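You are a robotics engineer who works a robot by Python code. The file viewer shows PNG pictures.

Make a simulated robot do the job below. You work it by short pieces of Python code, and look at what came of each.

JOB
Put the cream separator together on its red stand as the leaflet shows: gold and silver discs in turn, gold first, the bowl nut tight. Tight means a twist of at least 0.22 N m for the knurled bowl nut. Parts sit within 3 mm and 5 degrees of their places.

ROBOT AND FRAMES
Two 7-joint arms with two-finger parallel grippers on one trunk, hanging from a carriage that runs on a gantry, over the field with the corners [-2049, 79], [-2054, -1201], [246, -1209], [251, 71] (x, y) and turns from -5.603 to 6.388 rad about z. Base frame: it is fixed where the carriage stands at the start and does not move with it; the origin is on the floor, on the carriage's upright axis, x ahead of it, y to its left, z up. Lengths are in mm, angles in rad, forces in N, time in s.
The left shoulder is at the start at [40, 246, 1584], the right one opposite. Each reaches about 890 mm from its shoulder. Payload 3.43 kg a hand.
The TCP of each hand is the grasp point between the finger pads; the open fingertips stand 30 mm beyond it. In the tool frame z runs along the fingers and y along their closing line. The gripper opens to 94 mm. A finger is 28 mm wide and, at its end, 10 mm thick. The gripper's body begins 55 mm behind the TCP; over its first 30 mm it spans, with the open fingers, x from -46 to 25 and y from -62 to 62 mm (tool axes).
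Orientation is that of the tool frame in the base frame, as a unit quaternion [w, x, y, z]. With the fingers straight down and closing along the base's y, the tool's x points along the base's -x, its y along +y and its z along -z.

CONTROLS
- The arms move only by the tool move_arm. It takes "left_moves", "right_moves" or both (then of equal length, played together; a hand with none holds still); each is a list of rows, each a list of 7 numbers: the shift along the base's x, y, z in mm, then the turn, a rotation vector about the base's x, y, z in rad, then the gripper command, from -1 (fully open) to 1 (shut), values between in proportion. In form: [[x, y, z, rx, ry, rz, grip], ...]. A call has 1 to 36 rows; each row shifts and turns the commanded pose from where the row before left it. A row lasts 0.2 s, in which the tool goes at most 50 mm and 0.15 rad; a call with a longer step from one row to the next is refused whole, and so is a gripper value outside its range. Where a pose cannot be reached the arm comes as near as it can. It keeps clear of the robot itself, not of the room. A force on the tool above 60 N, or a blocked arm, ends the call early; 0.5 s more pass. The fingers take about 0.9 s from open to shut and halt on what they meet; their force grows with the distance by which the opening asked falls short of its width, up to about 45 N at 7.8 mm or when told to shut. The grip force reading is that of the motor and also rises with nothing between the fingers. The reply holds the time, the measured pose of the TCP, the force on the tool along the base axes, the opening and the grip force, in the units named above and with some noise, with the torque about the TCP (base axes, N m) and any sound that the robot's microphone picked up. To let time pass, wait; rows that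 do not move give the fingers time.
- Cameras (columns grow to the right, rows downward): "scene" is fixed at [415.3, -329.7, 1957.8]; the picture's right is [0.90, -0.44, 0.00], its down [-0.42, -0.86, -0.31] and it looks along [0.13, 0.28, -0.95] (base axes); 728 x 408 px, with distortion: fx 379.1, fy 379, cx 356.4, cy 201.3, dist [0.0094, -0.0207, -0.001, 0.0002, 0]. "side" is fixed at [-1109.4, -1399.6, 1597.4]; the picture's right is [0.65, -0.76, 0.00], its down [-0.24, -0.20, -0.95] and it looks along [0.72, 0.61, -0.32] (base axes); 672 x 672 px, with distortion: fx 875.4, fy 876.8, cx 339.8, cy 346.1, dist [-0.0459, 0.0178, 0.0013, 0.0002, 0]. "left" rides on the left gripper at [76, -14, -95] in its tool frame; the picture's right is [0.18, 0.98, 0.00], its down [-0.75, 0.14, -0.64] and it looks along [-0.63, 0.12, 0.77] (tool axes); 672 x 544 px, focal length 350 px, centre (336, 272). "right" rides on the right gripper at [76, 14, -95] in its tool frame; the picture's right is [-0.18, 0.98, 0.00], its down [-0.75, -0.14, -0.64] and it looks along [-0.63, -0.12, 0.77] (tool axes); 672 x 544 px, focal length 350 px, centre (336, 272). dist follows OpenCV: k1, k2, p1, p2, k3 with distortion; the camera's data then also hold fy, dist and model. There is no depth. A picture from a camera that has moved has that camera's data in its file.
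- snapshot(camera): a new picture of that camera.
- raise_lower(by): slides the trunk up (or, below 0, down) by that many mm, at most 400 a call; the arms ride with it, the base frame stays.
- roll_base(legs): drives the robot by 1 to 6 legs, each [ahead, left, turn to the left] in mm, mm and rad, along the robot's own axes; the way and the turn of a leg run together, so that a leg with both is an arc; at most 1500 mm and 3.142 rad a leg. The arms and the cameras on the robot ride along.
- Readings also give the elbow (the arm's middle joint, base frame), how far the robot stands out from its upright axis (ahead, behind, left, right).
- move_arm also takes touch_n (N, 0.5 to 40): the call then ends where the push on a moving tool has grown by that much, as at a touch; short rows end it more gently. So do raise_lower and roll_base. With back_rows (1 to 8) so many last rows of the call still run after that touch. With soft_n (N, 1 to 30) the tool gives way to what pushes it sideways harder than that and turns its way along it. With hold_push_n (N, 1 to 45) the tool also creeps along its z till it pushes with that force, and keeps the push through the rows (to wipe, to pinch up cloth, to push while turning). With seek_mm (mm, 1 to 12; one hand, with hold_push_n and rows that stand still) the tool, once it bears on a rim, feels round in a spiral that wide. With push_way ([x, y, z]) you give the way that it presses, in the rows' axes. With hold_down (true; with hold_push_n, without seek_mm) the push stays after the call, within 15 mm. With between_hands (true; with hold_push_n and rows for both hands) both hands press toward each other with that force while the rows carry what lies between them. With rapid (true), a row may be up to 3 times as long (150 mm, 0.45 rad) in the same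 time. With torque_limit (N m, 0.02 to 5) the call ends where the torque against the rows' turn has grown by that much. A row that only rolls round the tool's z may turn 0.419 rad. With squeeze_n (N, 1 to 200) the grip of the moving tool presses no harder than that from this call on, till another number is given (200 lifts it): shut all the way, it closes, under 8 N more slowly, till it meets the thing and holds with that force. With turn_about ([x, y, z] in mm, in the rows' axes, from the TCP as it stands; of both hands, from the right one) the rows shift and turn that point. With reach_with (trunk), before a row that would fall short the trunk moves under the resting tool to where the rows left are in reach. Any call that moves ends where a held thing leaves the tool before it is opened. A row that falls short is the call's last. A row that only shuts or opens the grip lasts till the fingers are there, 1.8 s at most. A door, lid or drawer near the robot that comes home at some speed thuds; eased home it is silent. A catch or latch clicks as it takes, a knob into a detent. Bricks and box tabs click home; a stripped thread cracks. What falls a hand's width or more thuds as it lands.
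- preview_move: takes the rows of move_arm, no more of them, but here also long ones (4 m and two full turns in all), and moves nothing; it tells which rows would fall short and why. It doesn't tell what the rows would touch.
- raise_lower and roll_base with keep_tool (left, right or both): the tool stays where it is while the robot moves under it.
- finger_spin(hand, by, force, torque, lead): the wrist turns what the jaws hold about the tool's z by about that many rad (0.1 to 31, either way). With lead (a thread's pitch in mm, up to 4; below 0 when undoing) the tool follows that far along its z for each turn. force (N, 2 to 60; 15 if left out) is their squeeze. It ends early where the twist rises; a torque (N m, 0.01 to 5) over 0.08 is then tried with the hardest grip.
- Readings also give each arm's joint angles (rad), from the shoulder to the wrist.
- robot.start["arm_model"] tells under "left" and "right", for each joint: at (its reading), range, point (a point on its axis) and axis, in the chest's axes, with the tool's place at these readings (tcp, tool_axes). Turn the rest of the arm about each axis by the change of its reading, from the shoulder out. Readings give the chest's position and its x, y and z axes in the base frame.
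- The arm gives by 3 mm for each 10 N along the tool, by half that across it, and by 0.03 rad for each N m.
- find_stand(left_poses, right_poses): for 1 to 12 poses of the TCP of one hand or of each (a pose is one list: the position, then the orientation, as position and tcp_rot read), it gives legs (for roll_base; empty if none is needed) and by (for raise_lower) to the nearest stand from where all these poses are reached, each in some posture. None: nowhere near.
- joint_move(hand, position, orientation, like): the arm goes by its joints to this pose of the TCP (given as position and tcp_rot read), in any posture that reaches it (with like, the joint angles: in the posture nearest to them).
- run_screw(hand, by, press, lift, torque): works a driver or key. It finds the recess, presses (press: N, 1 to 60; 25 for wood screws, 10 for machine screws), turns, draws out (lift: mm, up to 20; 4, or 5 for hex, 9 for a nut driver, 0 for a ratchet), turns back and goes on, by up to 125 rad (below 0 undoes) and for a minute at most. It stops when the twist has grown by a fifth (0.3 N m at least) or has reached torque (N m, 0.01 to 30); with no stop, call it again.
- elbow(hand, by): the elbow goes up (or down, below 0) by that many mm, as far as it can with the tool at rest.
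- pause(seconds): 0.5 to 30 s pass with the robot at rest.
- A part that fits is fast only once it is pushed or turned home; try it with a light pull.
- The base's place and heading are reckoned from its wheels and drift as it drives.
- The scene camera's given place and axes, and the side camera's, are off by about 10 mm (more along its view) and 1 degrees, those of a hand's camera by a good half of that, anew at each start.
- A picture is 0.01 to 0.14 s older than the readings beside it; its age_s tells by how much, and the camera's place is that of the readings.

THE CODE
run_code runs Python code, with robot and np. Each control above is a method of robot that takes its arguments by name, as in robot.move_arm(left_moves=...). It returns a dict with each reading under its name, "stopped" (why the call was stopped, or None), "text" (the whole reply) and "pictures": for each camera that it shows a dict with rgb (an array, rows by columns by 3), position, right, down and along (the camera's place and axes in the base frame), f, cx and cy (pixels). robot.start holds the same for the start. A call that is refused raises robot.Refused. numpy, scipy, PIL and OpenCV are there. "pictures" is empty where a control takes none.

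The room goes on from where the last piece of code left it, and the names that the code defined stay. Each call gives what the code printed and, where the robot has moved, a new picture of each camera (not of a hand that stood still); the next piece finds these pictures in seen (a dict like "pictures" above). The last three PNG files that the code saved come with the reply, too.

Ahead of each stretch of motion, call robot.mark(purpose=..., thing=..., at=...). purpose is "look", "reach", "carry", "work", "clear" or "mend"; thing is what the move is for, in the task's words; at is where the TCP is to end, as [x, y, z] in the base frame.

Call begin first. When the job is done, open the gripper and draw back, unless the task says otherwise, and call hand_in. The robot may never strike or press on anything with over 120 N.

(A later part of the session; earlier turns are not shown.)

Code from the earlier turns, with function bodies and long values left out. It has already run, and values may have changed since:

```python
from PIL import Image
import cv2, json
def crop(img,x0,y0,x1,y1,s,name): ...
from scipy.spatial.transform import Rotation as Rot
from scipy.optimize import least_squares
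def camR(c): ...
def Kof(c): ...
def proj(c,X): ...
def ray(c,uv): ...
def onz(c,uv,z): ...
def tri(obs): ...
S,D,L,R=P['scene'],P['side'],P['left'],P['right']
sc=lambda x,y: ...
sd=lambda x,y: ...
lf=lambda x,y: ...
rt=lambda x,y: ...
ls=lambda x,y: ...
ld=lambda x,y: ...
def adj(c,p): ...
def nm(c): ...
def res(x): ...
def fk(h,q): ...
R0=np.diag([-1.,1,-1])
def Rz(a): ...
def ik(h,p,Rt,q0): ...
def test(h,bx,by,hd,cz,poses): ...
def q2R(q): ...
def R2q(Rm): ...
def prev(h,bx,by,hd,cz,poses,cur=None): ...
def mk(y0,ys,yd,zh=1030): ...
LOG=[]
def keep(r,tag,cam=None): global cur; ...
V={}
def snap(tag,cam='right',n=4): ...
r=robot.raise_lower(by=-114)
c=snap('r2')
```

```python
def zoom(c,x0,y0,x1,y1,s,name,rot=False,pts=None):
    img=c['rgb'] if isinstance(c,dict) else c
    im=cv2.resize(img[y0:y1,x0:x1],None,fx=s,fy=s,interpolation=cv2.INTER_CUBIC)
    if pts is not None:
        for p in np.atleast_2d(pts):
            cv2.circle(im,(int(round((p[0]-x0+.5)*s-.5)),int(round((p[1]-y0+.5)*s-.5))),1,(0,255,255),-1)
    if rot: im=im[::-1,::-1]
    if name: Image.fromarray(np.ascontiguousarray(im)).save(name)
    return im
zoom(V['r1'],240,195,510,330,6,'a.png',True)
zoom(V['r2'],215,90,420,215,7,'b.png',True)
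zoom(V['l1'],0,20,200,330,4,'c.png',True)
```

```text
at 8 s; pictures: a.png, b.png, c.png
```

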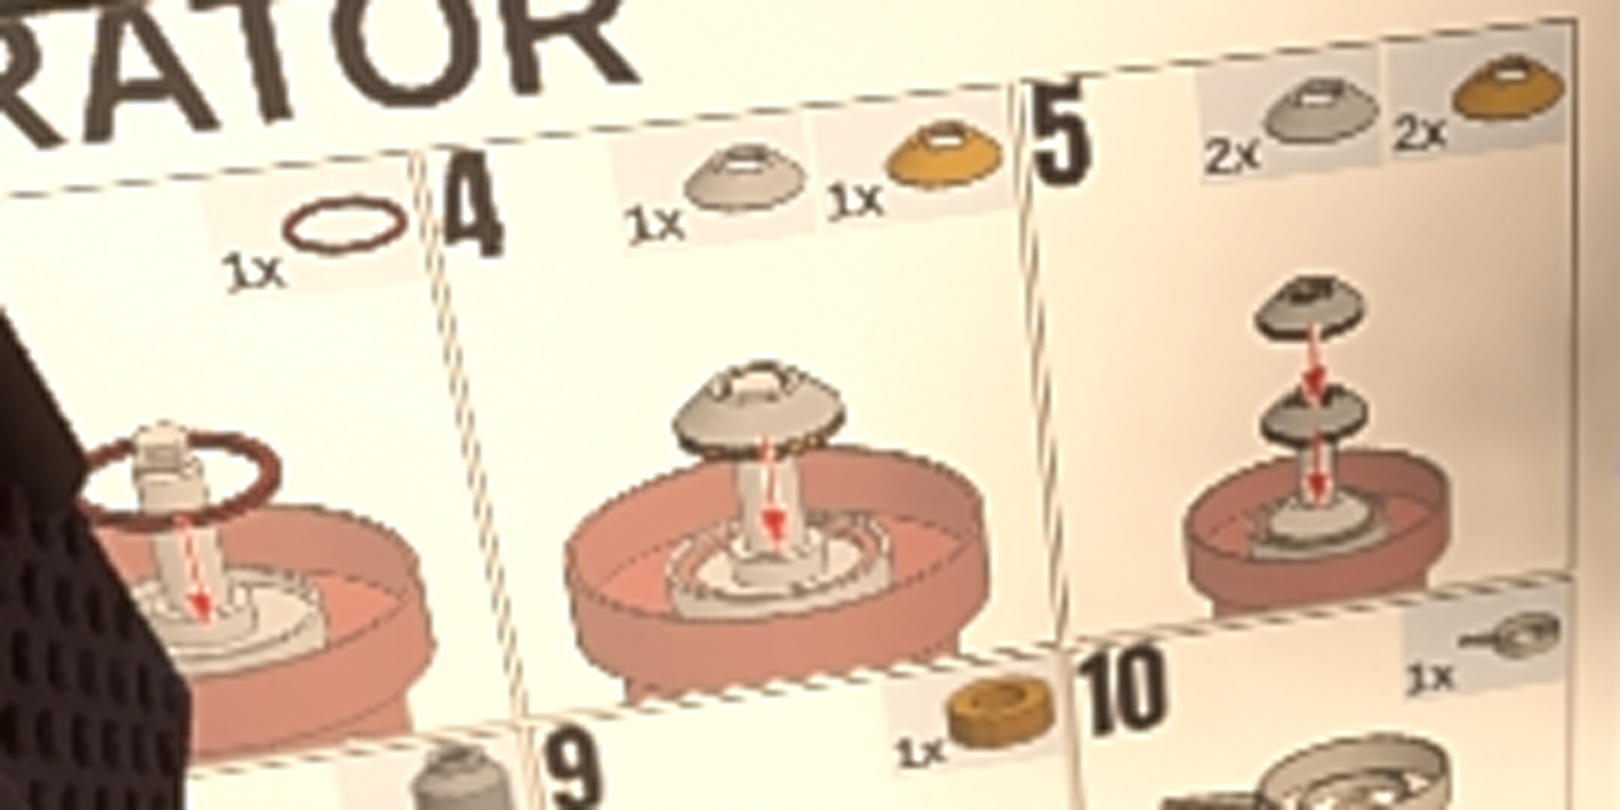

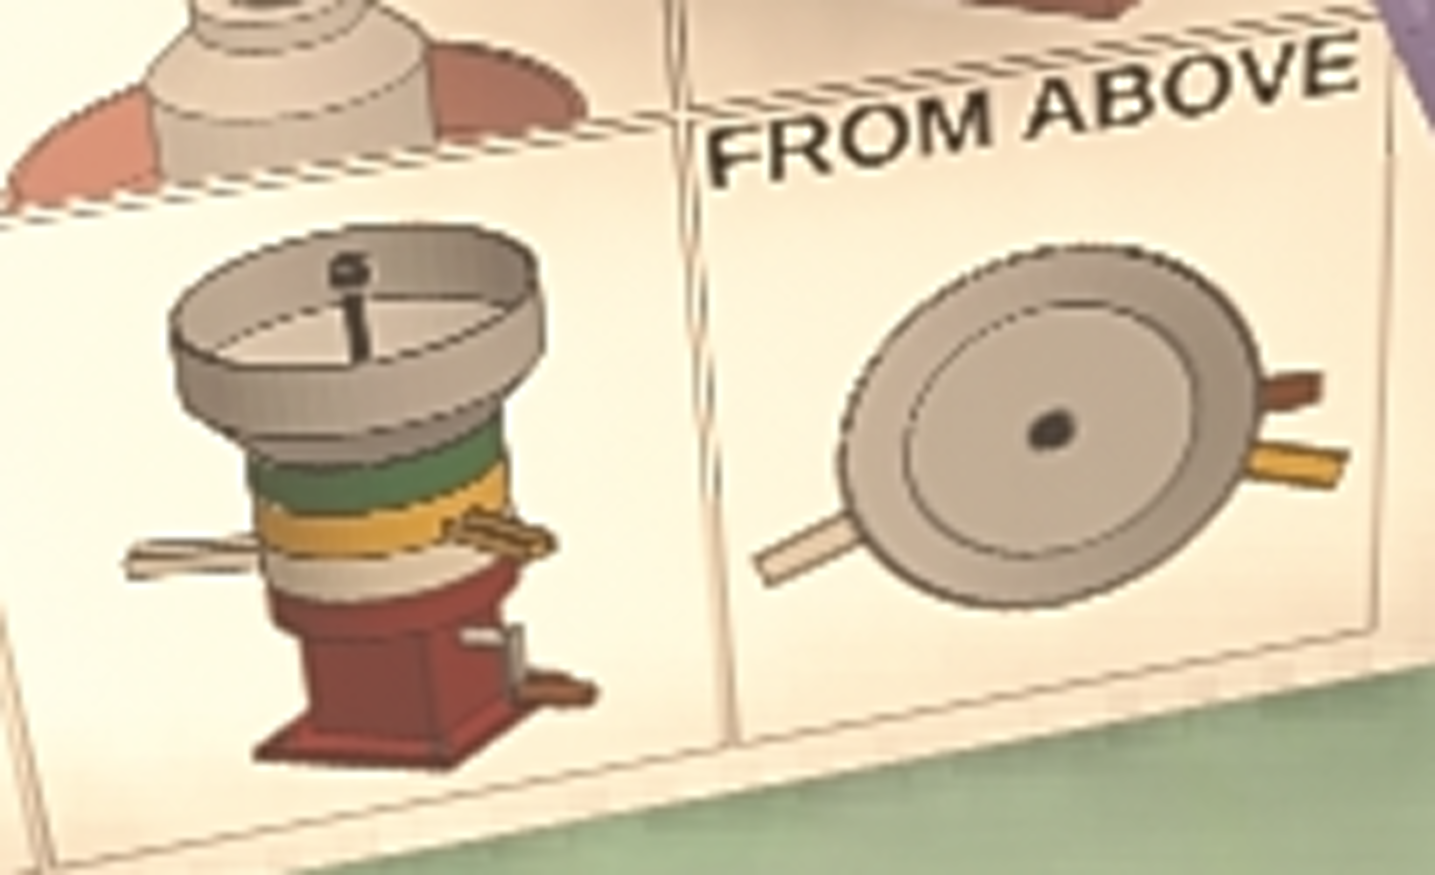

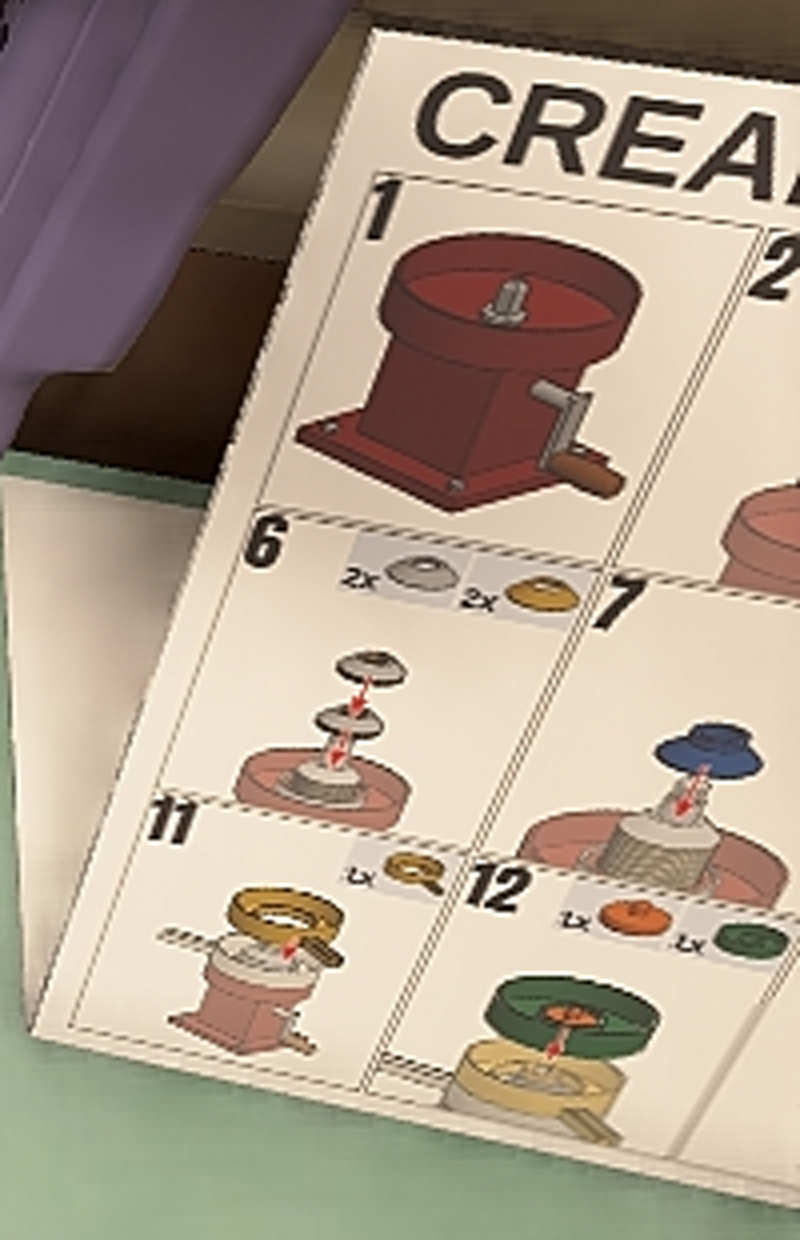

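```python
a=zoom(L,68,175,128,225,14,None); b=zoom(R,575,165,635,215,14,None)
Image.fromarray(np.hstack([a,b])).save('a.png')
a=zoom(V['r2'],140,0,280,60,10,None); b=zoom(V['r1'],170,0,310,40,10,None)
Image.fromarray(np.vstack([a,b])).save('b.png')
snap('s1','scene',8); snap('d1','side',8)
a=zoom(V['d1'],265,350,315,400,14,None); b=zoom(V['d1'],350,310,400,360,14,None); c=zoom(V['s1'],295,172,345,222,14,None); d=zoom(V['s1'],375,165,425,215,14,None)
Image.fromarray(np.vstack([np.hstack([a,b]),np.hstack([c,d])])).save('c.png')
```

```text
at 8 s; pictures: a.png, b.png, c.png
```

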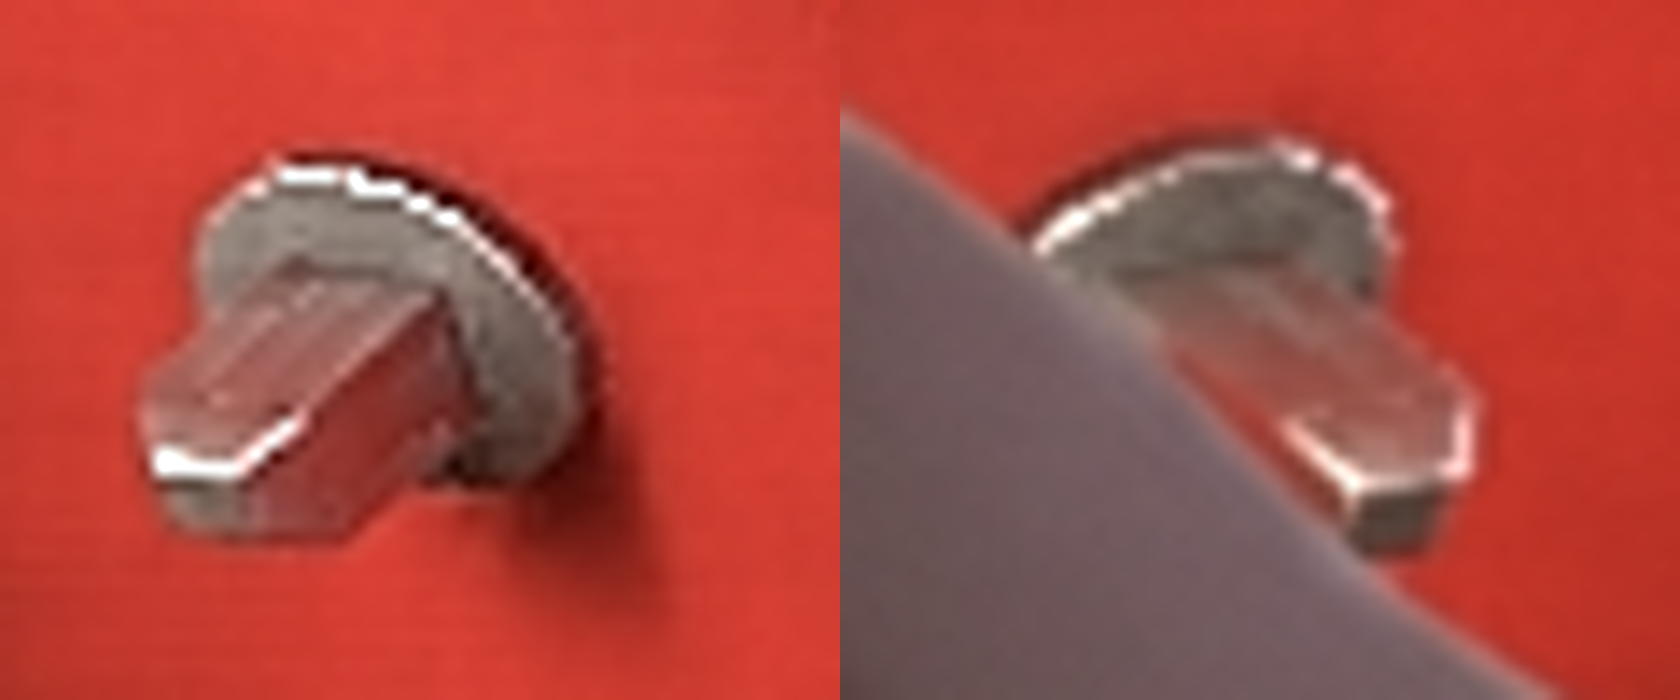

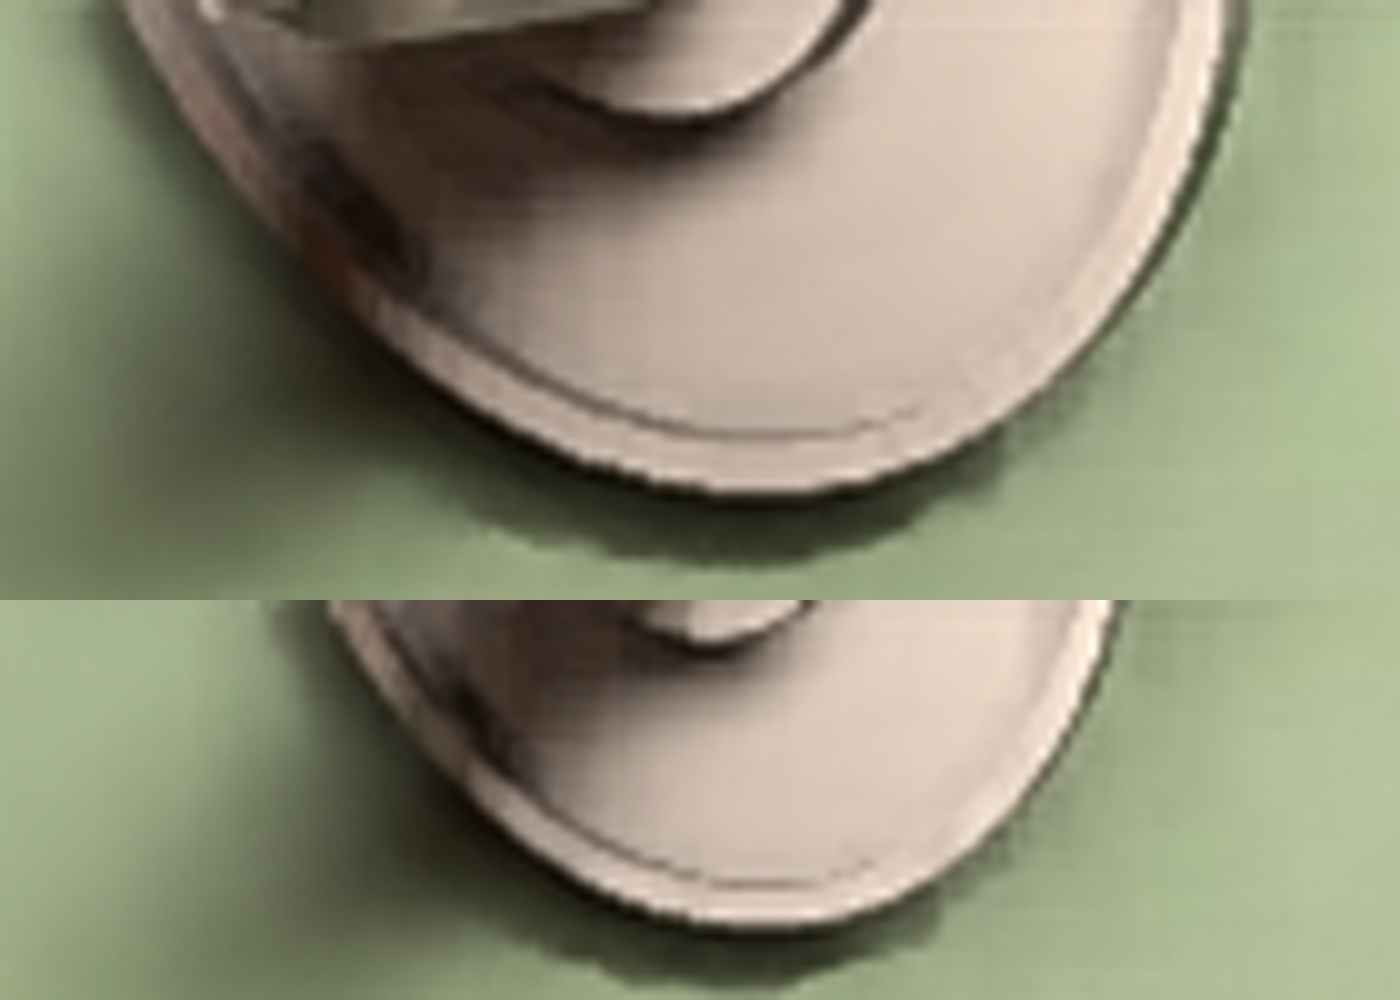

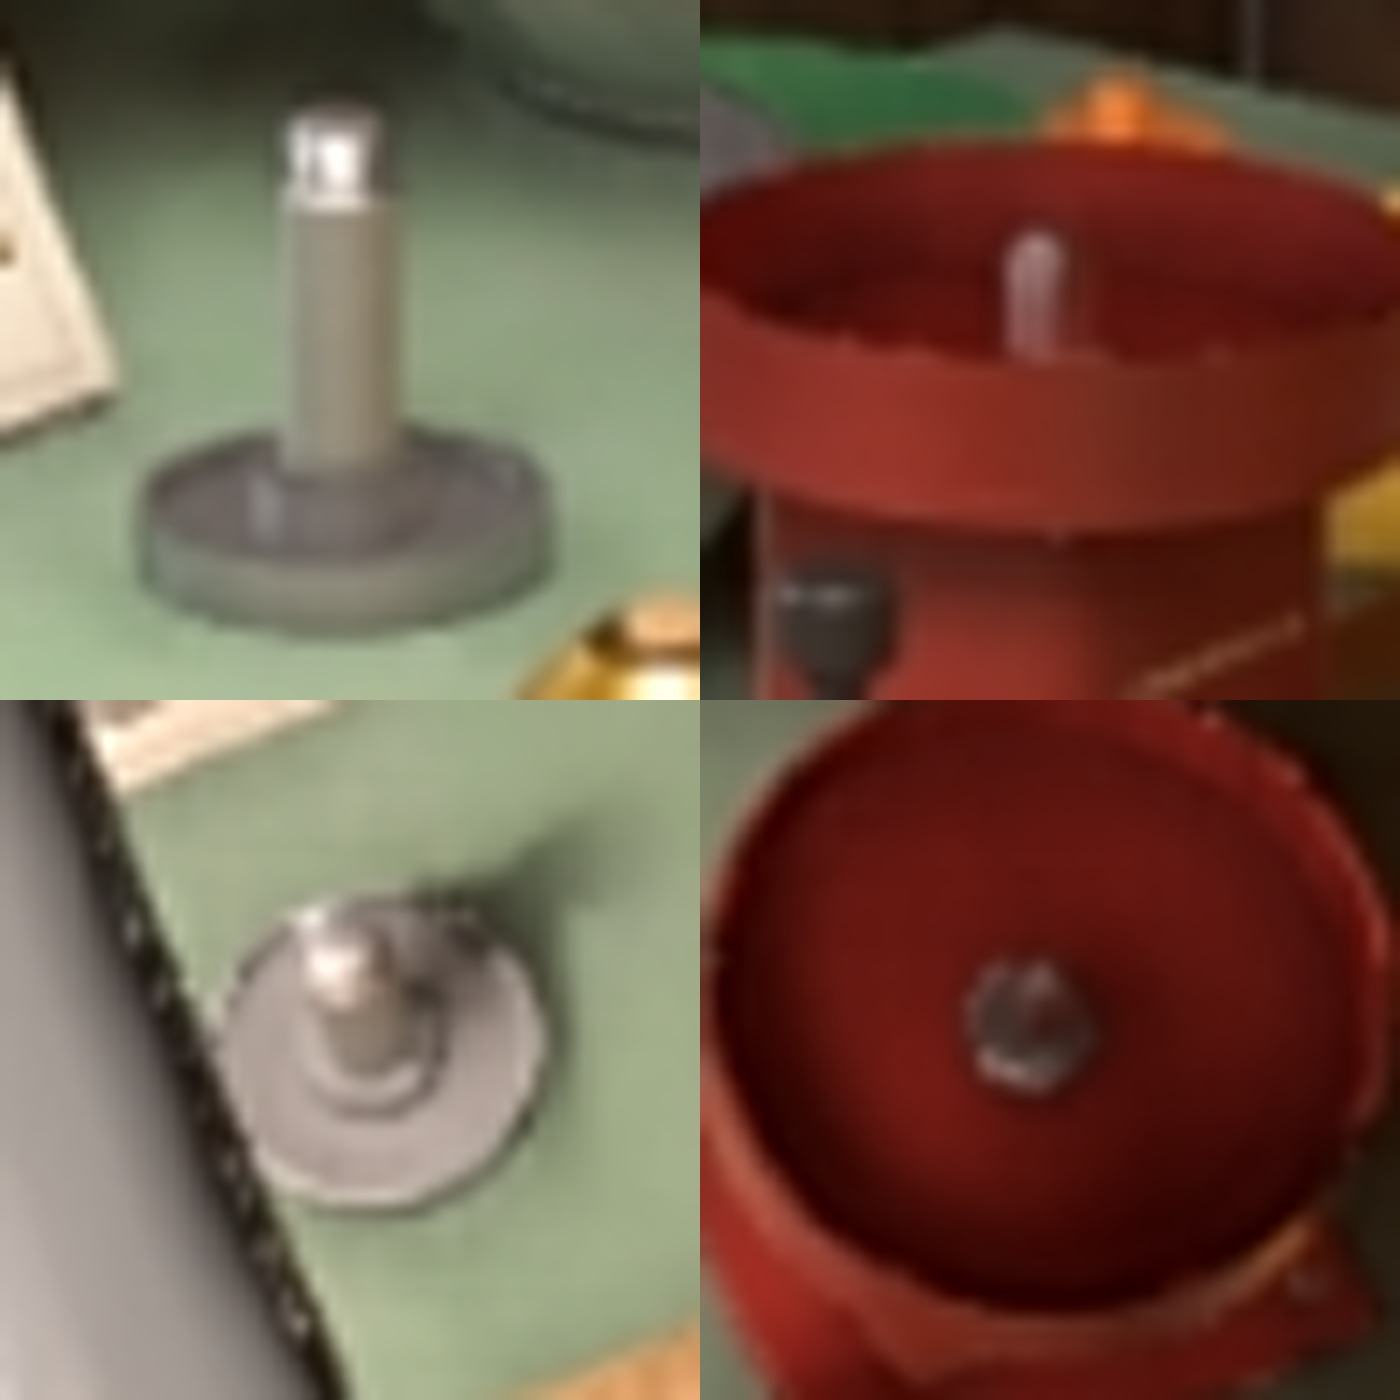

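```python
from scipy.spatial.transform import Slerp
def Ry(yaw,tilt=None):
    M=Rz(np.radians(yaw))@R0
    if tilt is not None: M=Rot.from_rotvec(tilt).as_matrix()@M
    return M
def yawof(M): return np.degrees(np.arctan2(-M[1,0],-M[0,0]))
G=lambda w: float(np.clip(1-2*w/94.,-1,1))
CMD={h:[np.array(cur[h+'_position'],float),q2R(cur[h+'_tcp_rot']),-1.] for h in('left','right')}
def sync(h='right'):
    CMD[h][0]=np.array(cur[h+'_position'],float); CMD[h][1]=q2R(cur[h+'_tcp_rot'])
def plan(wps,h='right',v=48,w=0.145,rad=40,ease=(2,2),start=None):
    # wps: list of (pos,R or None,grip or None)
    p0,R0_,g0=start or CMD[h]
    Ps=[p0];Rs=[R0_];Gs=[g0]
    for wp in wps:
        Ps.append(np.array(wp[0],float)); Rs.append(Rs[-1] if len(wp)<2 or wp[1] is None else wp[1]); Gs.append(Gs[-1] if len(wp)<3 or wp[2] is None else wp[2])
    n=len(Ps); u=np.linspace(0,n-1,400*(n-1)+1); Ps=np.array(Ps)
    lin=lambda u:np.array([np.interp(u,range(n),Ps[:,k]) for k in range(3)]).T
    pos=lin(u); Ls=np.linalg.norm(np.diff(Ps,axis=0),axis=1)+1e-9
    rads=np.broadcast_to(rad,(max(n-2,1),))
    for i in range(1,n-1):
        a=min(rads[i-1]/Ls[i-1],.5); b=min(rads[i-1]/Ls[i],.5)
        if a<=0: continue
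        m=(u>i-a)&(u<i+b); t=np.where(u[m]<i,.5*(u[m]-i+a)/a,.5+.5*(u[m]-i)/b)[:,None]
        A,B=lin([i-a])[0],lin([i+b])[0]; pos[m]=(1-t)**2*A+2*t*(1-t)*Ps[i]+t*t*B
    sl=Slerp(range(n),Rot.from_matrix(Rs)); ro=sl(u)
    ds=np.maximum(np.linalg.norm(np.diff(pos,axis=0),axis=1)/v,(ro[1:]*ro[:-1].inv()).magnitude()/w)+1e-9
    s=np.r_[0,np.cumsum(ds)]; N=1
    while True:
        k=np.arange(N); wt=np.minimum(1,np.minimum((k+1)/(ease[0]+1.),(N-k)/(ease[1]+1.)))
        if wt.sum()>=s[-1]: break
        N+=1
    ss=np.cumsum(wt)/wt.sum()*s[-1]; uu=np.clip(np.interp(ss,s,u),0,n-1)
    PP=np.array([np.interp(uu,u,pos[:,k]) for k in range(3)]).T; RR=sl(uu).as_matrix(); GG=np.interp(uu,range(n),Gs)
    rows=[];p,Rc=p0,R0_
    for a,b,g in zip(PP,RR,GG):
        rows.append([float(x) for x in np.r_[a-p,Rot.from_matrix(b@Rc.T).as_rotvec(),g]]); p,Rc=a,b
    return rows,[Ps[-1],Rs[-1],Gs[-1]]
def show(r,h='right'):
    M=q2R(r[h+'_tcp_rot'])
    print('t',r['time'],'stop',r['stopped'],'| p',r[h+'_position'],'yaw %.1f'%yawof(M),'z',M[:,2].round(3).tolist(),'F',r[h+'_force'],'T',r[h+'_wrist_torque'],'w',r[h+'_gripper_width'],'gf',r[h+'_grasp_force'],'chest z',r['chest position'][2])
    known=('time','left_','right_','trunk travel','robot x','stands out','chest ')
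    for l in r['text'].split('\n'):
        if not l.startswith(known): print('   >>',l)
def run(rows,end,h='right',tag='',**kw):
    r=robot.move_arm(**{h+'_moves':rows},**kw); keep(r,tag); CMD[h]=[np.array(end[0],float),end[1],end[2]]
    if r['stopped']: sync(h)
    show(r,h); return r
def go(wps,h='right',tag='',v=48,w=0.145,rad=40,ease=(2,2),check=True,tail=[],**kw):
    rows,end=plan(wps,h,v,w,rad,ease)
    for g in tail: rows.append([0,0,0,0,0,0,g]); end[2]=g
    if check:
        t=robot.preview_move(**{h+'_moves':rows})['text']
        if 'every row is in reach' not in t: print('NOT RUN',t); raise RuntimeError('short')
    return run(rows,end,h,tag,**kw)
def view(tag,h='right',n=3):
    c=snap(tag,h,n); c['tp']=np.array(cur[h+'_position'],float); c['tR']=q2R(cur[h+'_tcp_rot']); c['hand']=h; c['w']=cur[h+'_gripper_width']; c['cmd']=(CMD[h][0].copy(),CMD[h][1].copy()); c['q']=cur[h+'_joint angles']; return c
view('r2'); 
V['r1'].update(tp=np.array([387.1,178.8,1098.8]),tR=q2R([-0.001,0.714,-0.7,0.0]),hand='right',w=94.1)
robot.mark(purpose='reach',thing='bowl base',at=[445,115,950])
go([((445,115,950),Ry(60))]); view('r3')
print(cur['right_joint angles'],cur['right_elbow'])
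```

```text
t 9.9 stop None | p [443.1, 115.1, 951.0] yaw 59.8 z [0.004, -0.002, -1.0] F [-0.4, -0.4, -0.1] T [0.01, -0.01, 0.02] w 94.1 gf 0.1 chest z 1471.6
   >> right joints allow a turn about the tool's z of: [3.84, -4.538]
[0.173, 0.023, 0.12, 1.475, -0.045, -1.649, 0.466] [407.8, -246.5, 1143.0]
at 10 s; pictures: scene, right, side
```

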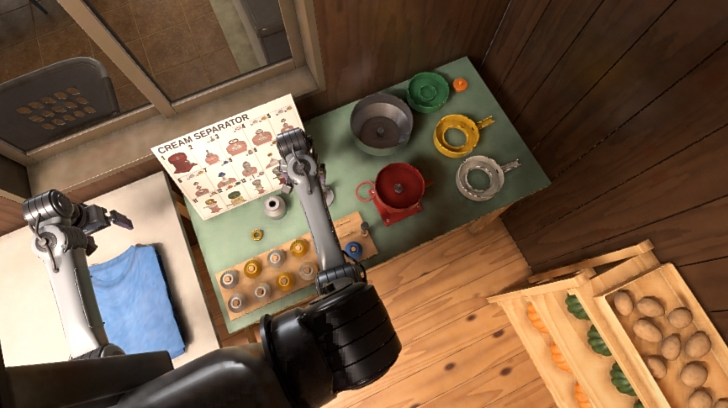

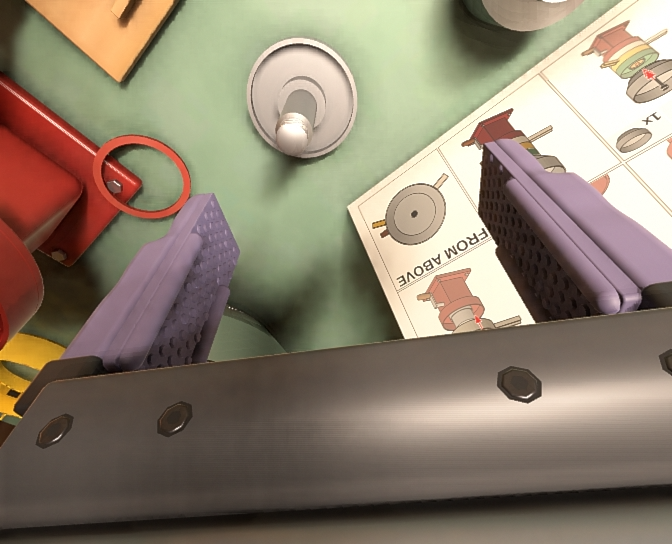

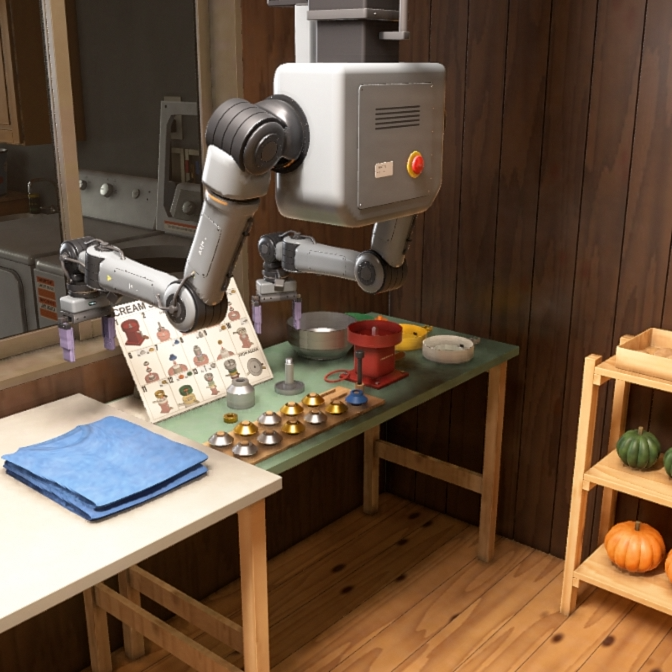

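```python
zoom(V['r3'],235,28,370,168,9,'a.png')
zoom(V['r3'],40,110,220,280,7,'b.png')
print(V['r3']['position']-V['r3']['tp'], V['r3']['tR'].T@(V['r3']['position']-V['r3']['tp']))
for k in('r1','r2','r3'):
    c=V[k]; print(k,c['tR'].T@(c['position']-c['tp']), (camR(c)@c['tR']).round(4).tolist())
```

```text
[-51.2 -57.4  93. ] [ 75.38  15.02 -93.05]
r1 [ 75.98  15.17 -95.33] [[-0.1849, 0.9827, 0.0004], [-0.7548, -0.1418, -0.6405], [-0.6293, -0.1188, 0.768]]
r2 [ 75.03  14.39 -95.9 ] [[-0.1859, 0.9826, 0.0006], [-0.7527, -0.142, -0.6428], [-0.6315, -0.12, 0.766]]
r3 [ 75.38  15.02 -93.05] [[-0.1825, 0.9832, -0.0017], [-0.7533, -0.1409, -0.6424], [-0.6318, -0.116, 0.7664]]
at 10 s; pictures: a.png, b.png
```

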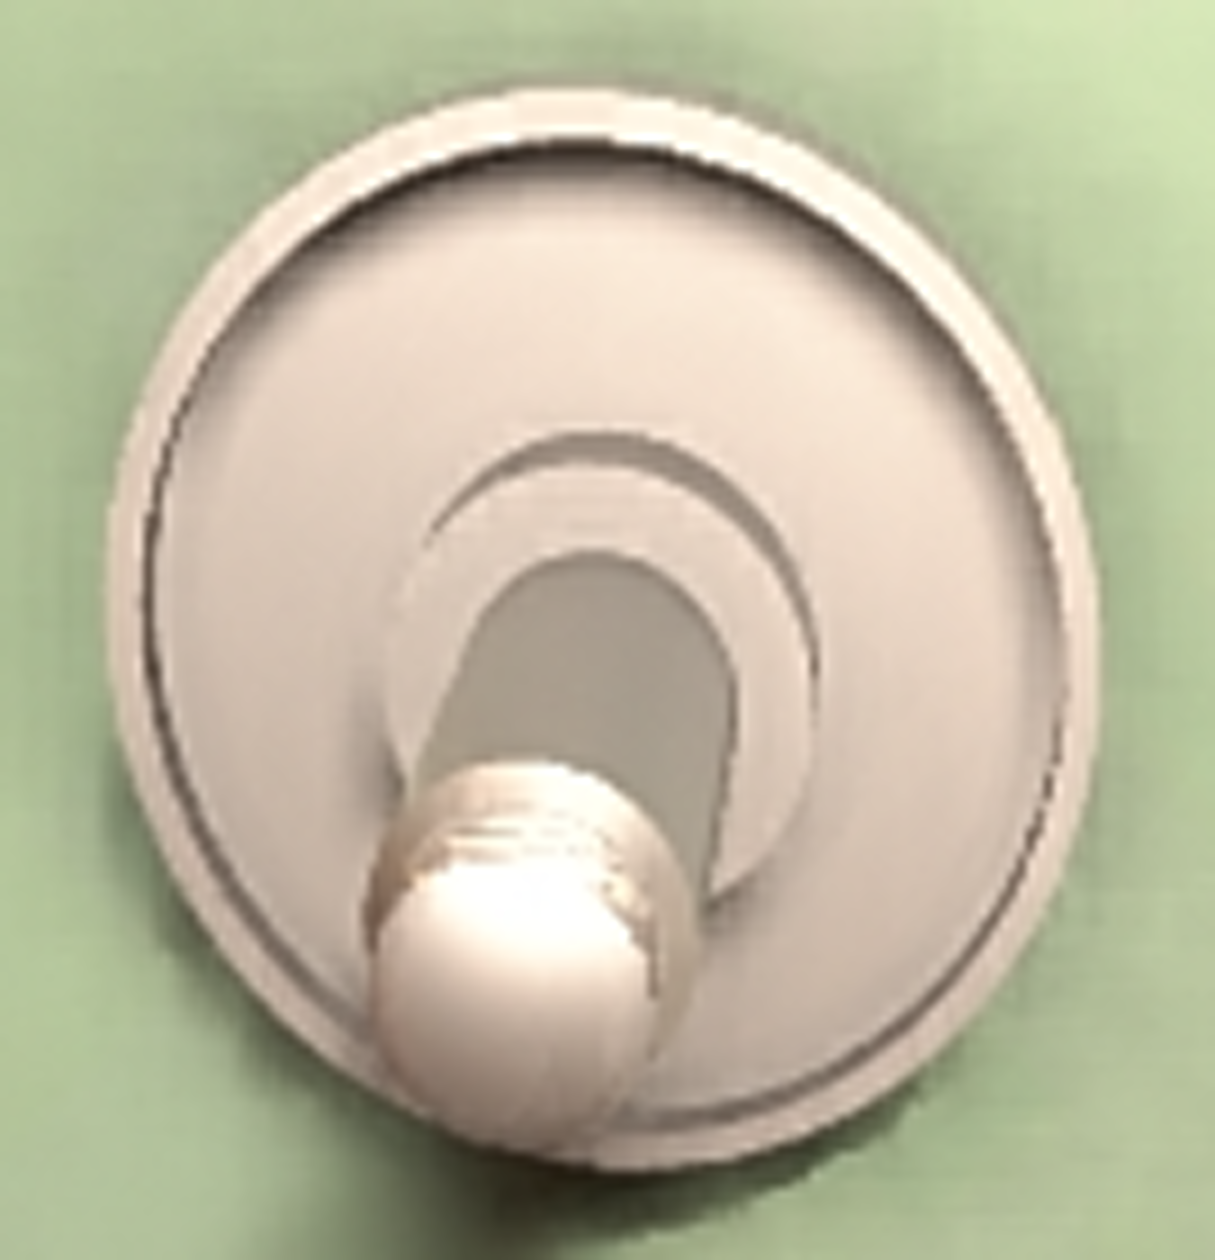

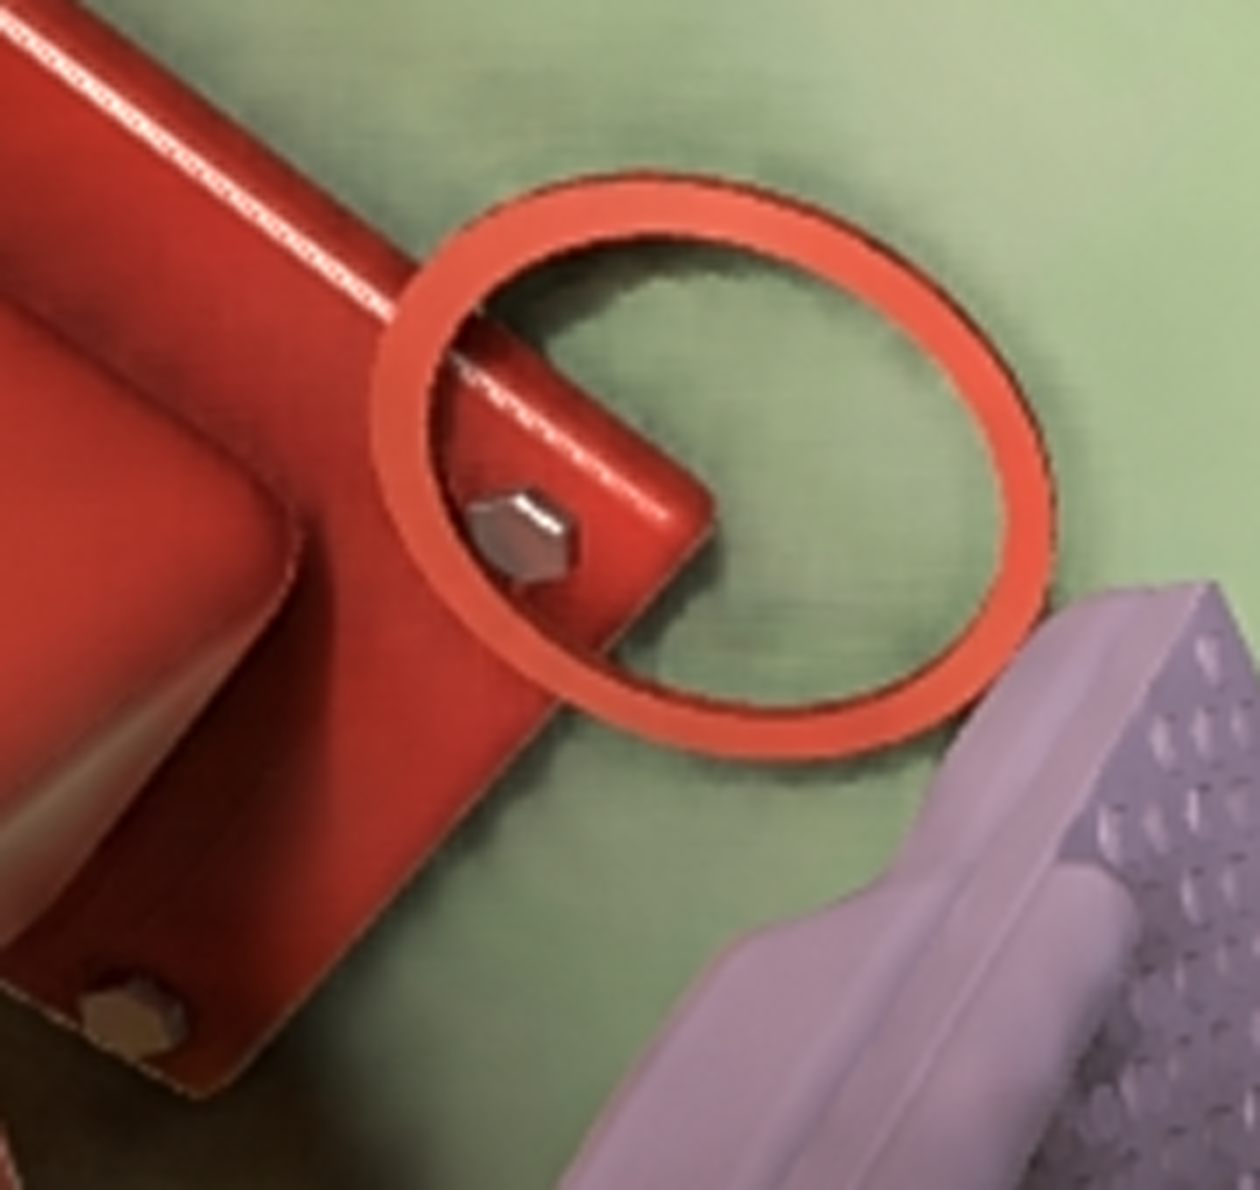

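```python
np.set_printoptions(precision=3)
RCn=Rot.from_matrix(np.mean([(camR(V[k])@V[k]['tR']) for k in('r1','r2','r3')],0)).as_matrix()  # rows: right, down, along in tool
al=np.array([-76,-14,92.5]); 
print(RCn)
PCn=np.array([76,14,-95.])
def toolcam(p=np.zeros(6),RC=None,PC=None):
    RC=RCn if RC is None else RC; PC=PCn if PC is None else PC
    Rm=RC@Rot.from_rotvec(p[3:6]).as_matrix().T
    return dict(position=PC+p[:3],right=Rm[0],down=Rm[1],along=Rm[2],f=349.7,cx=335.5,cy=271.5)
tc=toolcam()
tips=np.array([[14,-47,30],[-14,-47,30],[14,47,30],[-14,47,30]])
print(proj(tc,tips))
a=zoom(V['r3'],150,175,260,295,7,None,pts=proj(tc,tips[:2])); b=zoom(V['r1'],460,120,570,240,7,None,pts=proj(tc,tips[2:]))
Image.fromarray(np.hstack([a,b])).save('a.png')
```

```text
[[-0.184  0.983 -0.   ]
 [-0.754 -0.142 -0.642]
 [-0.631 -0.118  0.767]]
[[216.1   210.321]
 [240.595 263.247]
 [452.478 169.624]
 [450.728 231.339]]
at 10 s; pictures: a.png
```

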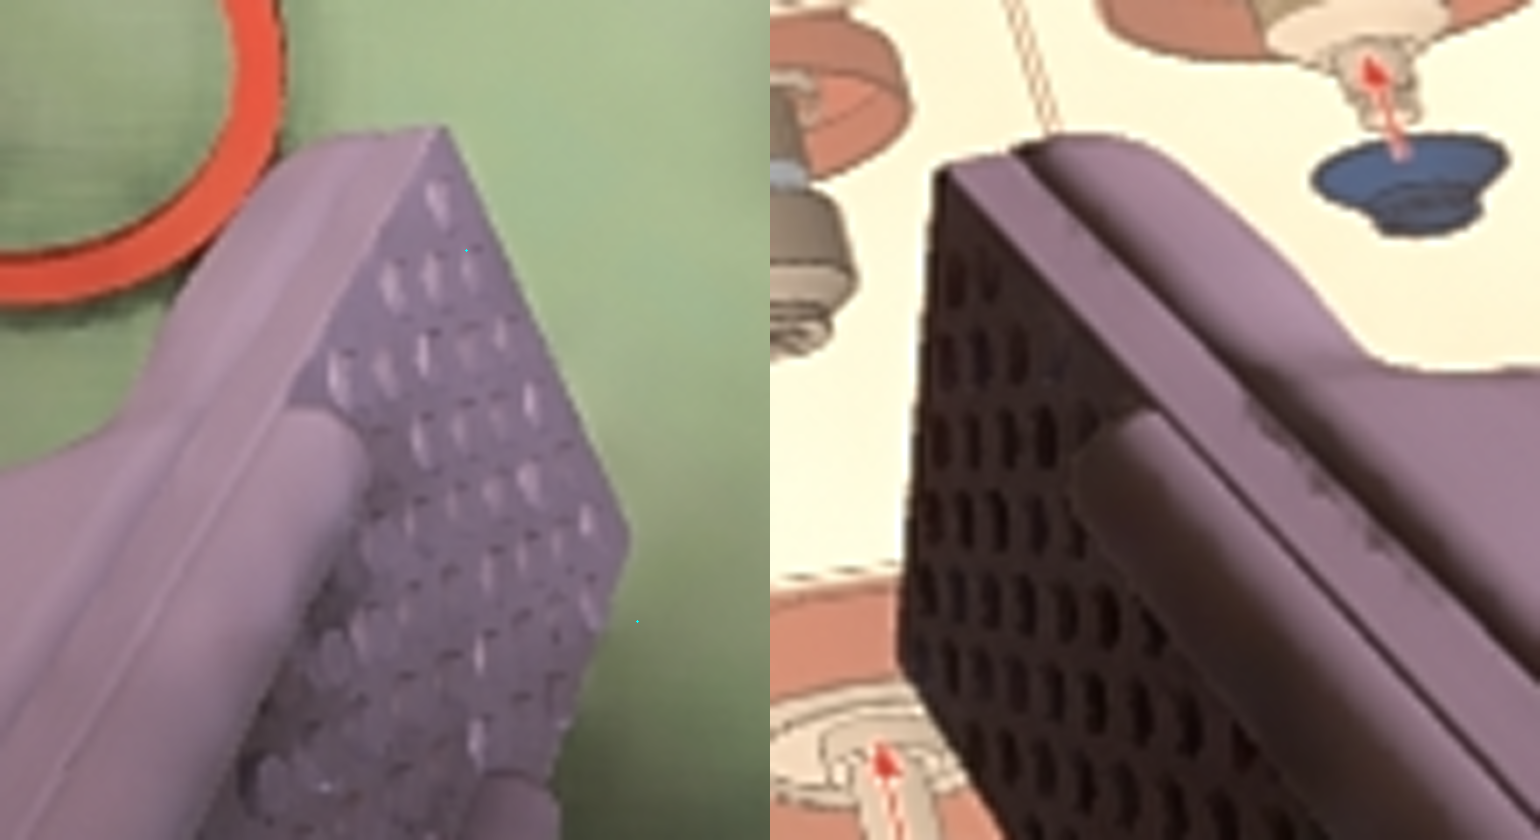

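```python
gm=np.ones((544,672),np.uint8)*255
cv2.fillPoly(gm,[np.array([(0,400),(20,365),(55,350),(130,245),(160,230),(185,192),(217,187),(246,252),(228,300),(215,355),(525,315),(472,218),(478,138),(520,135),(550,165),(580,168),(672,250),(672,544),(0,544)])],0)
sift=cv2.SIFT_create(contrastThreshold=0.02)
def feats(c,mask=None):
    if 'kp' not in c:
        g=cv2.cvtColor(c['rgb'],cv2.COLOR_RGB2GRAY); g2=cv2.resize(g,None,fx=2,fy=2,interpolation=cv2.INTER_CUBIC)
        m=cv2.resize(gm if mask is None else mask,None,fx=2,fy=2,interpolation=cv2.INTER_NEAREST)
        kp,de=sift.detectAndCompute(g2,m); c['kp']=(np.array([k.pt for k in kp])-0.25+.5)/2-.5; c['de']=de
    return c['kp'],c['de']
def match(a,b,ratio=.8):
    ka,da=feats(V[a]);kb,db=feats(V[b]); m=cv2.BFMatcher().knnMatch(da,db,k=2)
    m=[x for x,y in m if x.distance<ratio*y.distance]
    return ka[[x.queryIdx for x in m]],kb[[x.trainIdx for x in m]]
MM={}
for a,b in[('r1','r2'),('r2','r3'),('r1','r3')]:
    A,B=match(a,b); H,inl=cv2.findHomography(A,B,cv2.RANSAC,1.2); inl=inl[:,0]>0; MM[a,b]=(A[inl],B[inl],H); print(a,b,len(A),inl.sum())
tipobs=np.array([(212.8,192.5),(239.5,251.4),(483.8,143.1),(477.8,213.8)])
f=lambda p:np.r_[(proj(toolcam(p),tips)-tipobs).ravel()/1.0,p[:3]/8,p[3:]/0.01]
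s=least_squares(f,np.zeros(6)); print(s.x[:3],np.degrees(s.x[3:]),s.fun)
```

```text
r1 r2 688 317
r2 r3 407 162
r1 r3 387 83
[-11.87   -6.983  10.851] [-0.054 -0.479  0.102] [-0.248 -1.174  1.114  1.092 -0.278 -0.943 -0.472  1.337 -1.484 -0.873  1.356 -0.094 -0.836  0.177]
at 10 s; pictures: none, as the robot has not moved
```

```python
def toolpose(c):
    # tool pose from the camera's given place, and from the TCP reading
    Rt=camR(c).T@RCn; pt=np.array(c['position'])-Rt@PCn
    return pt,Rt
def wcam(c,he,dp=None,f=None):
    pt,Rt=toolpose(c)
    if dp is not None: pt=pt+dp[:3]; Rt=Rot.from_rotvec(dp[3:6]).as_matrix()@Rt
    t=toolcam(he); Rm=camR(t)@Rt.T
    return dict(position=pt+Rt@t['position'],right=Rm[0],down=Rm[1],along=Rm[2],f=f or 349.7,cx=335.5,cy=271.5,rgb=c['rgb'])
def rays(c,uv):
    uv=np.atleast_2d(uv); d=np.c_[(uv[:,0]-c['cx'])/c['f'],(uv[:,1]-c['cy'])/c['f'],np.ones(len(uv))]@camR(c); return d/np.linalg.norm(d,axis=1)[:,None]
def onplane(c,uv,p0,n):
    d=rays(c,uv); return c['position']+d*(((p0-c['position'])@n)/(d@n))[:,None]
def tri2(cs,uvs):
    A=0;b=0
    for c,uv in zip(cs,uvs):
        d=rays(c,uv);M=np.eye(3)-d[:,:,None]*d[:,None,:];A=A+M;b=b+M@c['position']
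    return np.linalg.solve(A,b[:,:,None])[:,:,0]
vs=['r1','r2','r3']
def res(x,usetips=1,ff=0):
    he=x[:6];f=349.7+x[6]*ff; cs={k:wcam(V[k],he,x[10+6*i:16+6*i],f) for i,k in enumerate(vs)}
    n=np.array([x[7],-np.sin(x[8]),np.cos(x[8])]);n/=np.linalg.norm(n);p0=np.array([400,240+x[9],830.]); r=[]
    for (a,b),(A,B,H) in MM.items():
        r.append((proj(cs[b],onplane(cs[a],A,p0,n))-B).ravel()/0.5)
    t=toolcam(he);t['f']=f
    r.append(usetips*(proj(t,tips)-tipobs).ravel()/1.0); r+= [he[:3]/10,he[3:]/0.012,[x[6]/20]]
    dp=x[10:].reshape(-1,6); r+=[dp[:,:3].ravel()/.5,dp[:,3:].ravel()/.002]
    return np.concatenate(r)
for ut,ff in[(0,0),(1,0),(0,1),(1,1)]:
    x0=np.zeros(10+18);x0[8]=1.05
    s=least_squares(res,x0,args=(ut,ff),loss='soft_l1',x_scale='jac'); x=s.x
    cov=np.linalg.inv(s.jac.T@s.jac)
    print(ut,ff,x[:3],np.degrees(x[3:6]),'df',x[6],'plane',x[7],np.degrees(x[8]),x[9],'rms',np.sqrt(np.mean(s.fun**2)),'sd',np.sqrt(np.diag(cov))[:7]); print(x[10:].reshape(-1,6)*[1,1,1,1000,1000,1000])
```

```text
0 0 [-13.222  -8.043   0.067] [-0.161 -0.156  0.028] df 4.980647055855983e-16 plane 0.0004770815559125635 60.33551028491758 -8.841420279397777 rms 0.6958847583877052 sd [ 1.957  1.891  9.999  0.005  0.004  0.012 20.   ]
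[[ 0.282  0.236  0.04   0.07  -1.032  0.122]
 [-0.328 -0.188 -0.262 -0.402 -0.171  0.827]
 [ 0.029 -0.037  0.208  1.049  0.908 -0.985]]
1 0 [-12.37   -7.515  10.631] [-0.216 -0.236 -0.01 ] df -6.59175808981057e-19 plane 0.0014860058399666417 60.42762647348744 -3.6470565812107973 rms 0.7014083449688799 sd [ 0.587  0.768  0.61   0.004  0.004  0.006 20.   ]
[[ 0.237  0.219 -0.03   0.197 -1.168  0.158]
 [-0.456 -0.047 -0.181 -0.268 -0.315  0.868]
 [ 0.127 -0.162  0.218  0.779  1.459 -1.069]]
0 1 [-13.077  -7.888   0.083] [-0.156 -0.151  0.029] df 0.25753681330112616 plane 0.000690456042052712 60.34366417027677 -8.87640112184147 rms 0.6958382048684141 sd [2.104 2.064 9.999 0.005 0.004 0.012 1.413]
[[ 0.274  0.222  0.04   0.062 -1.025  0.147]
 [-0.319 -0.176 -0.26  -0.383 -0.14   0.839]
 [ 0.029 -0.037  0.206  1.007  0.873 -1.034]]
1 1 [-12.286  -7.394  10.439] [-0.186 -0.207  0.013] df 0.6084136689772173 plane 0.0015137459303680807 60.42234837520924 -3.5915894755692803 rms 0.7012016928625914 sd [0.6   0.798 0.723 0.004 0.004 0.006 1.244]
[[ 0.231  0.179 -0.002  0.111 -1.126  0.203]
 [-0.386 -0.073 -0.202 -0.289 -0.214  0.878]
 [ 0.098 -0.099  0.204  0.785  1.21  -1.183]]
at 10 s; pictures: none, as the robot has not moved
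```

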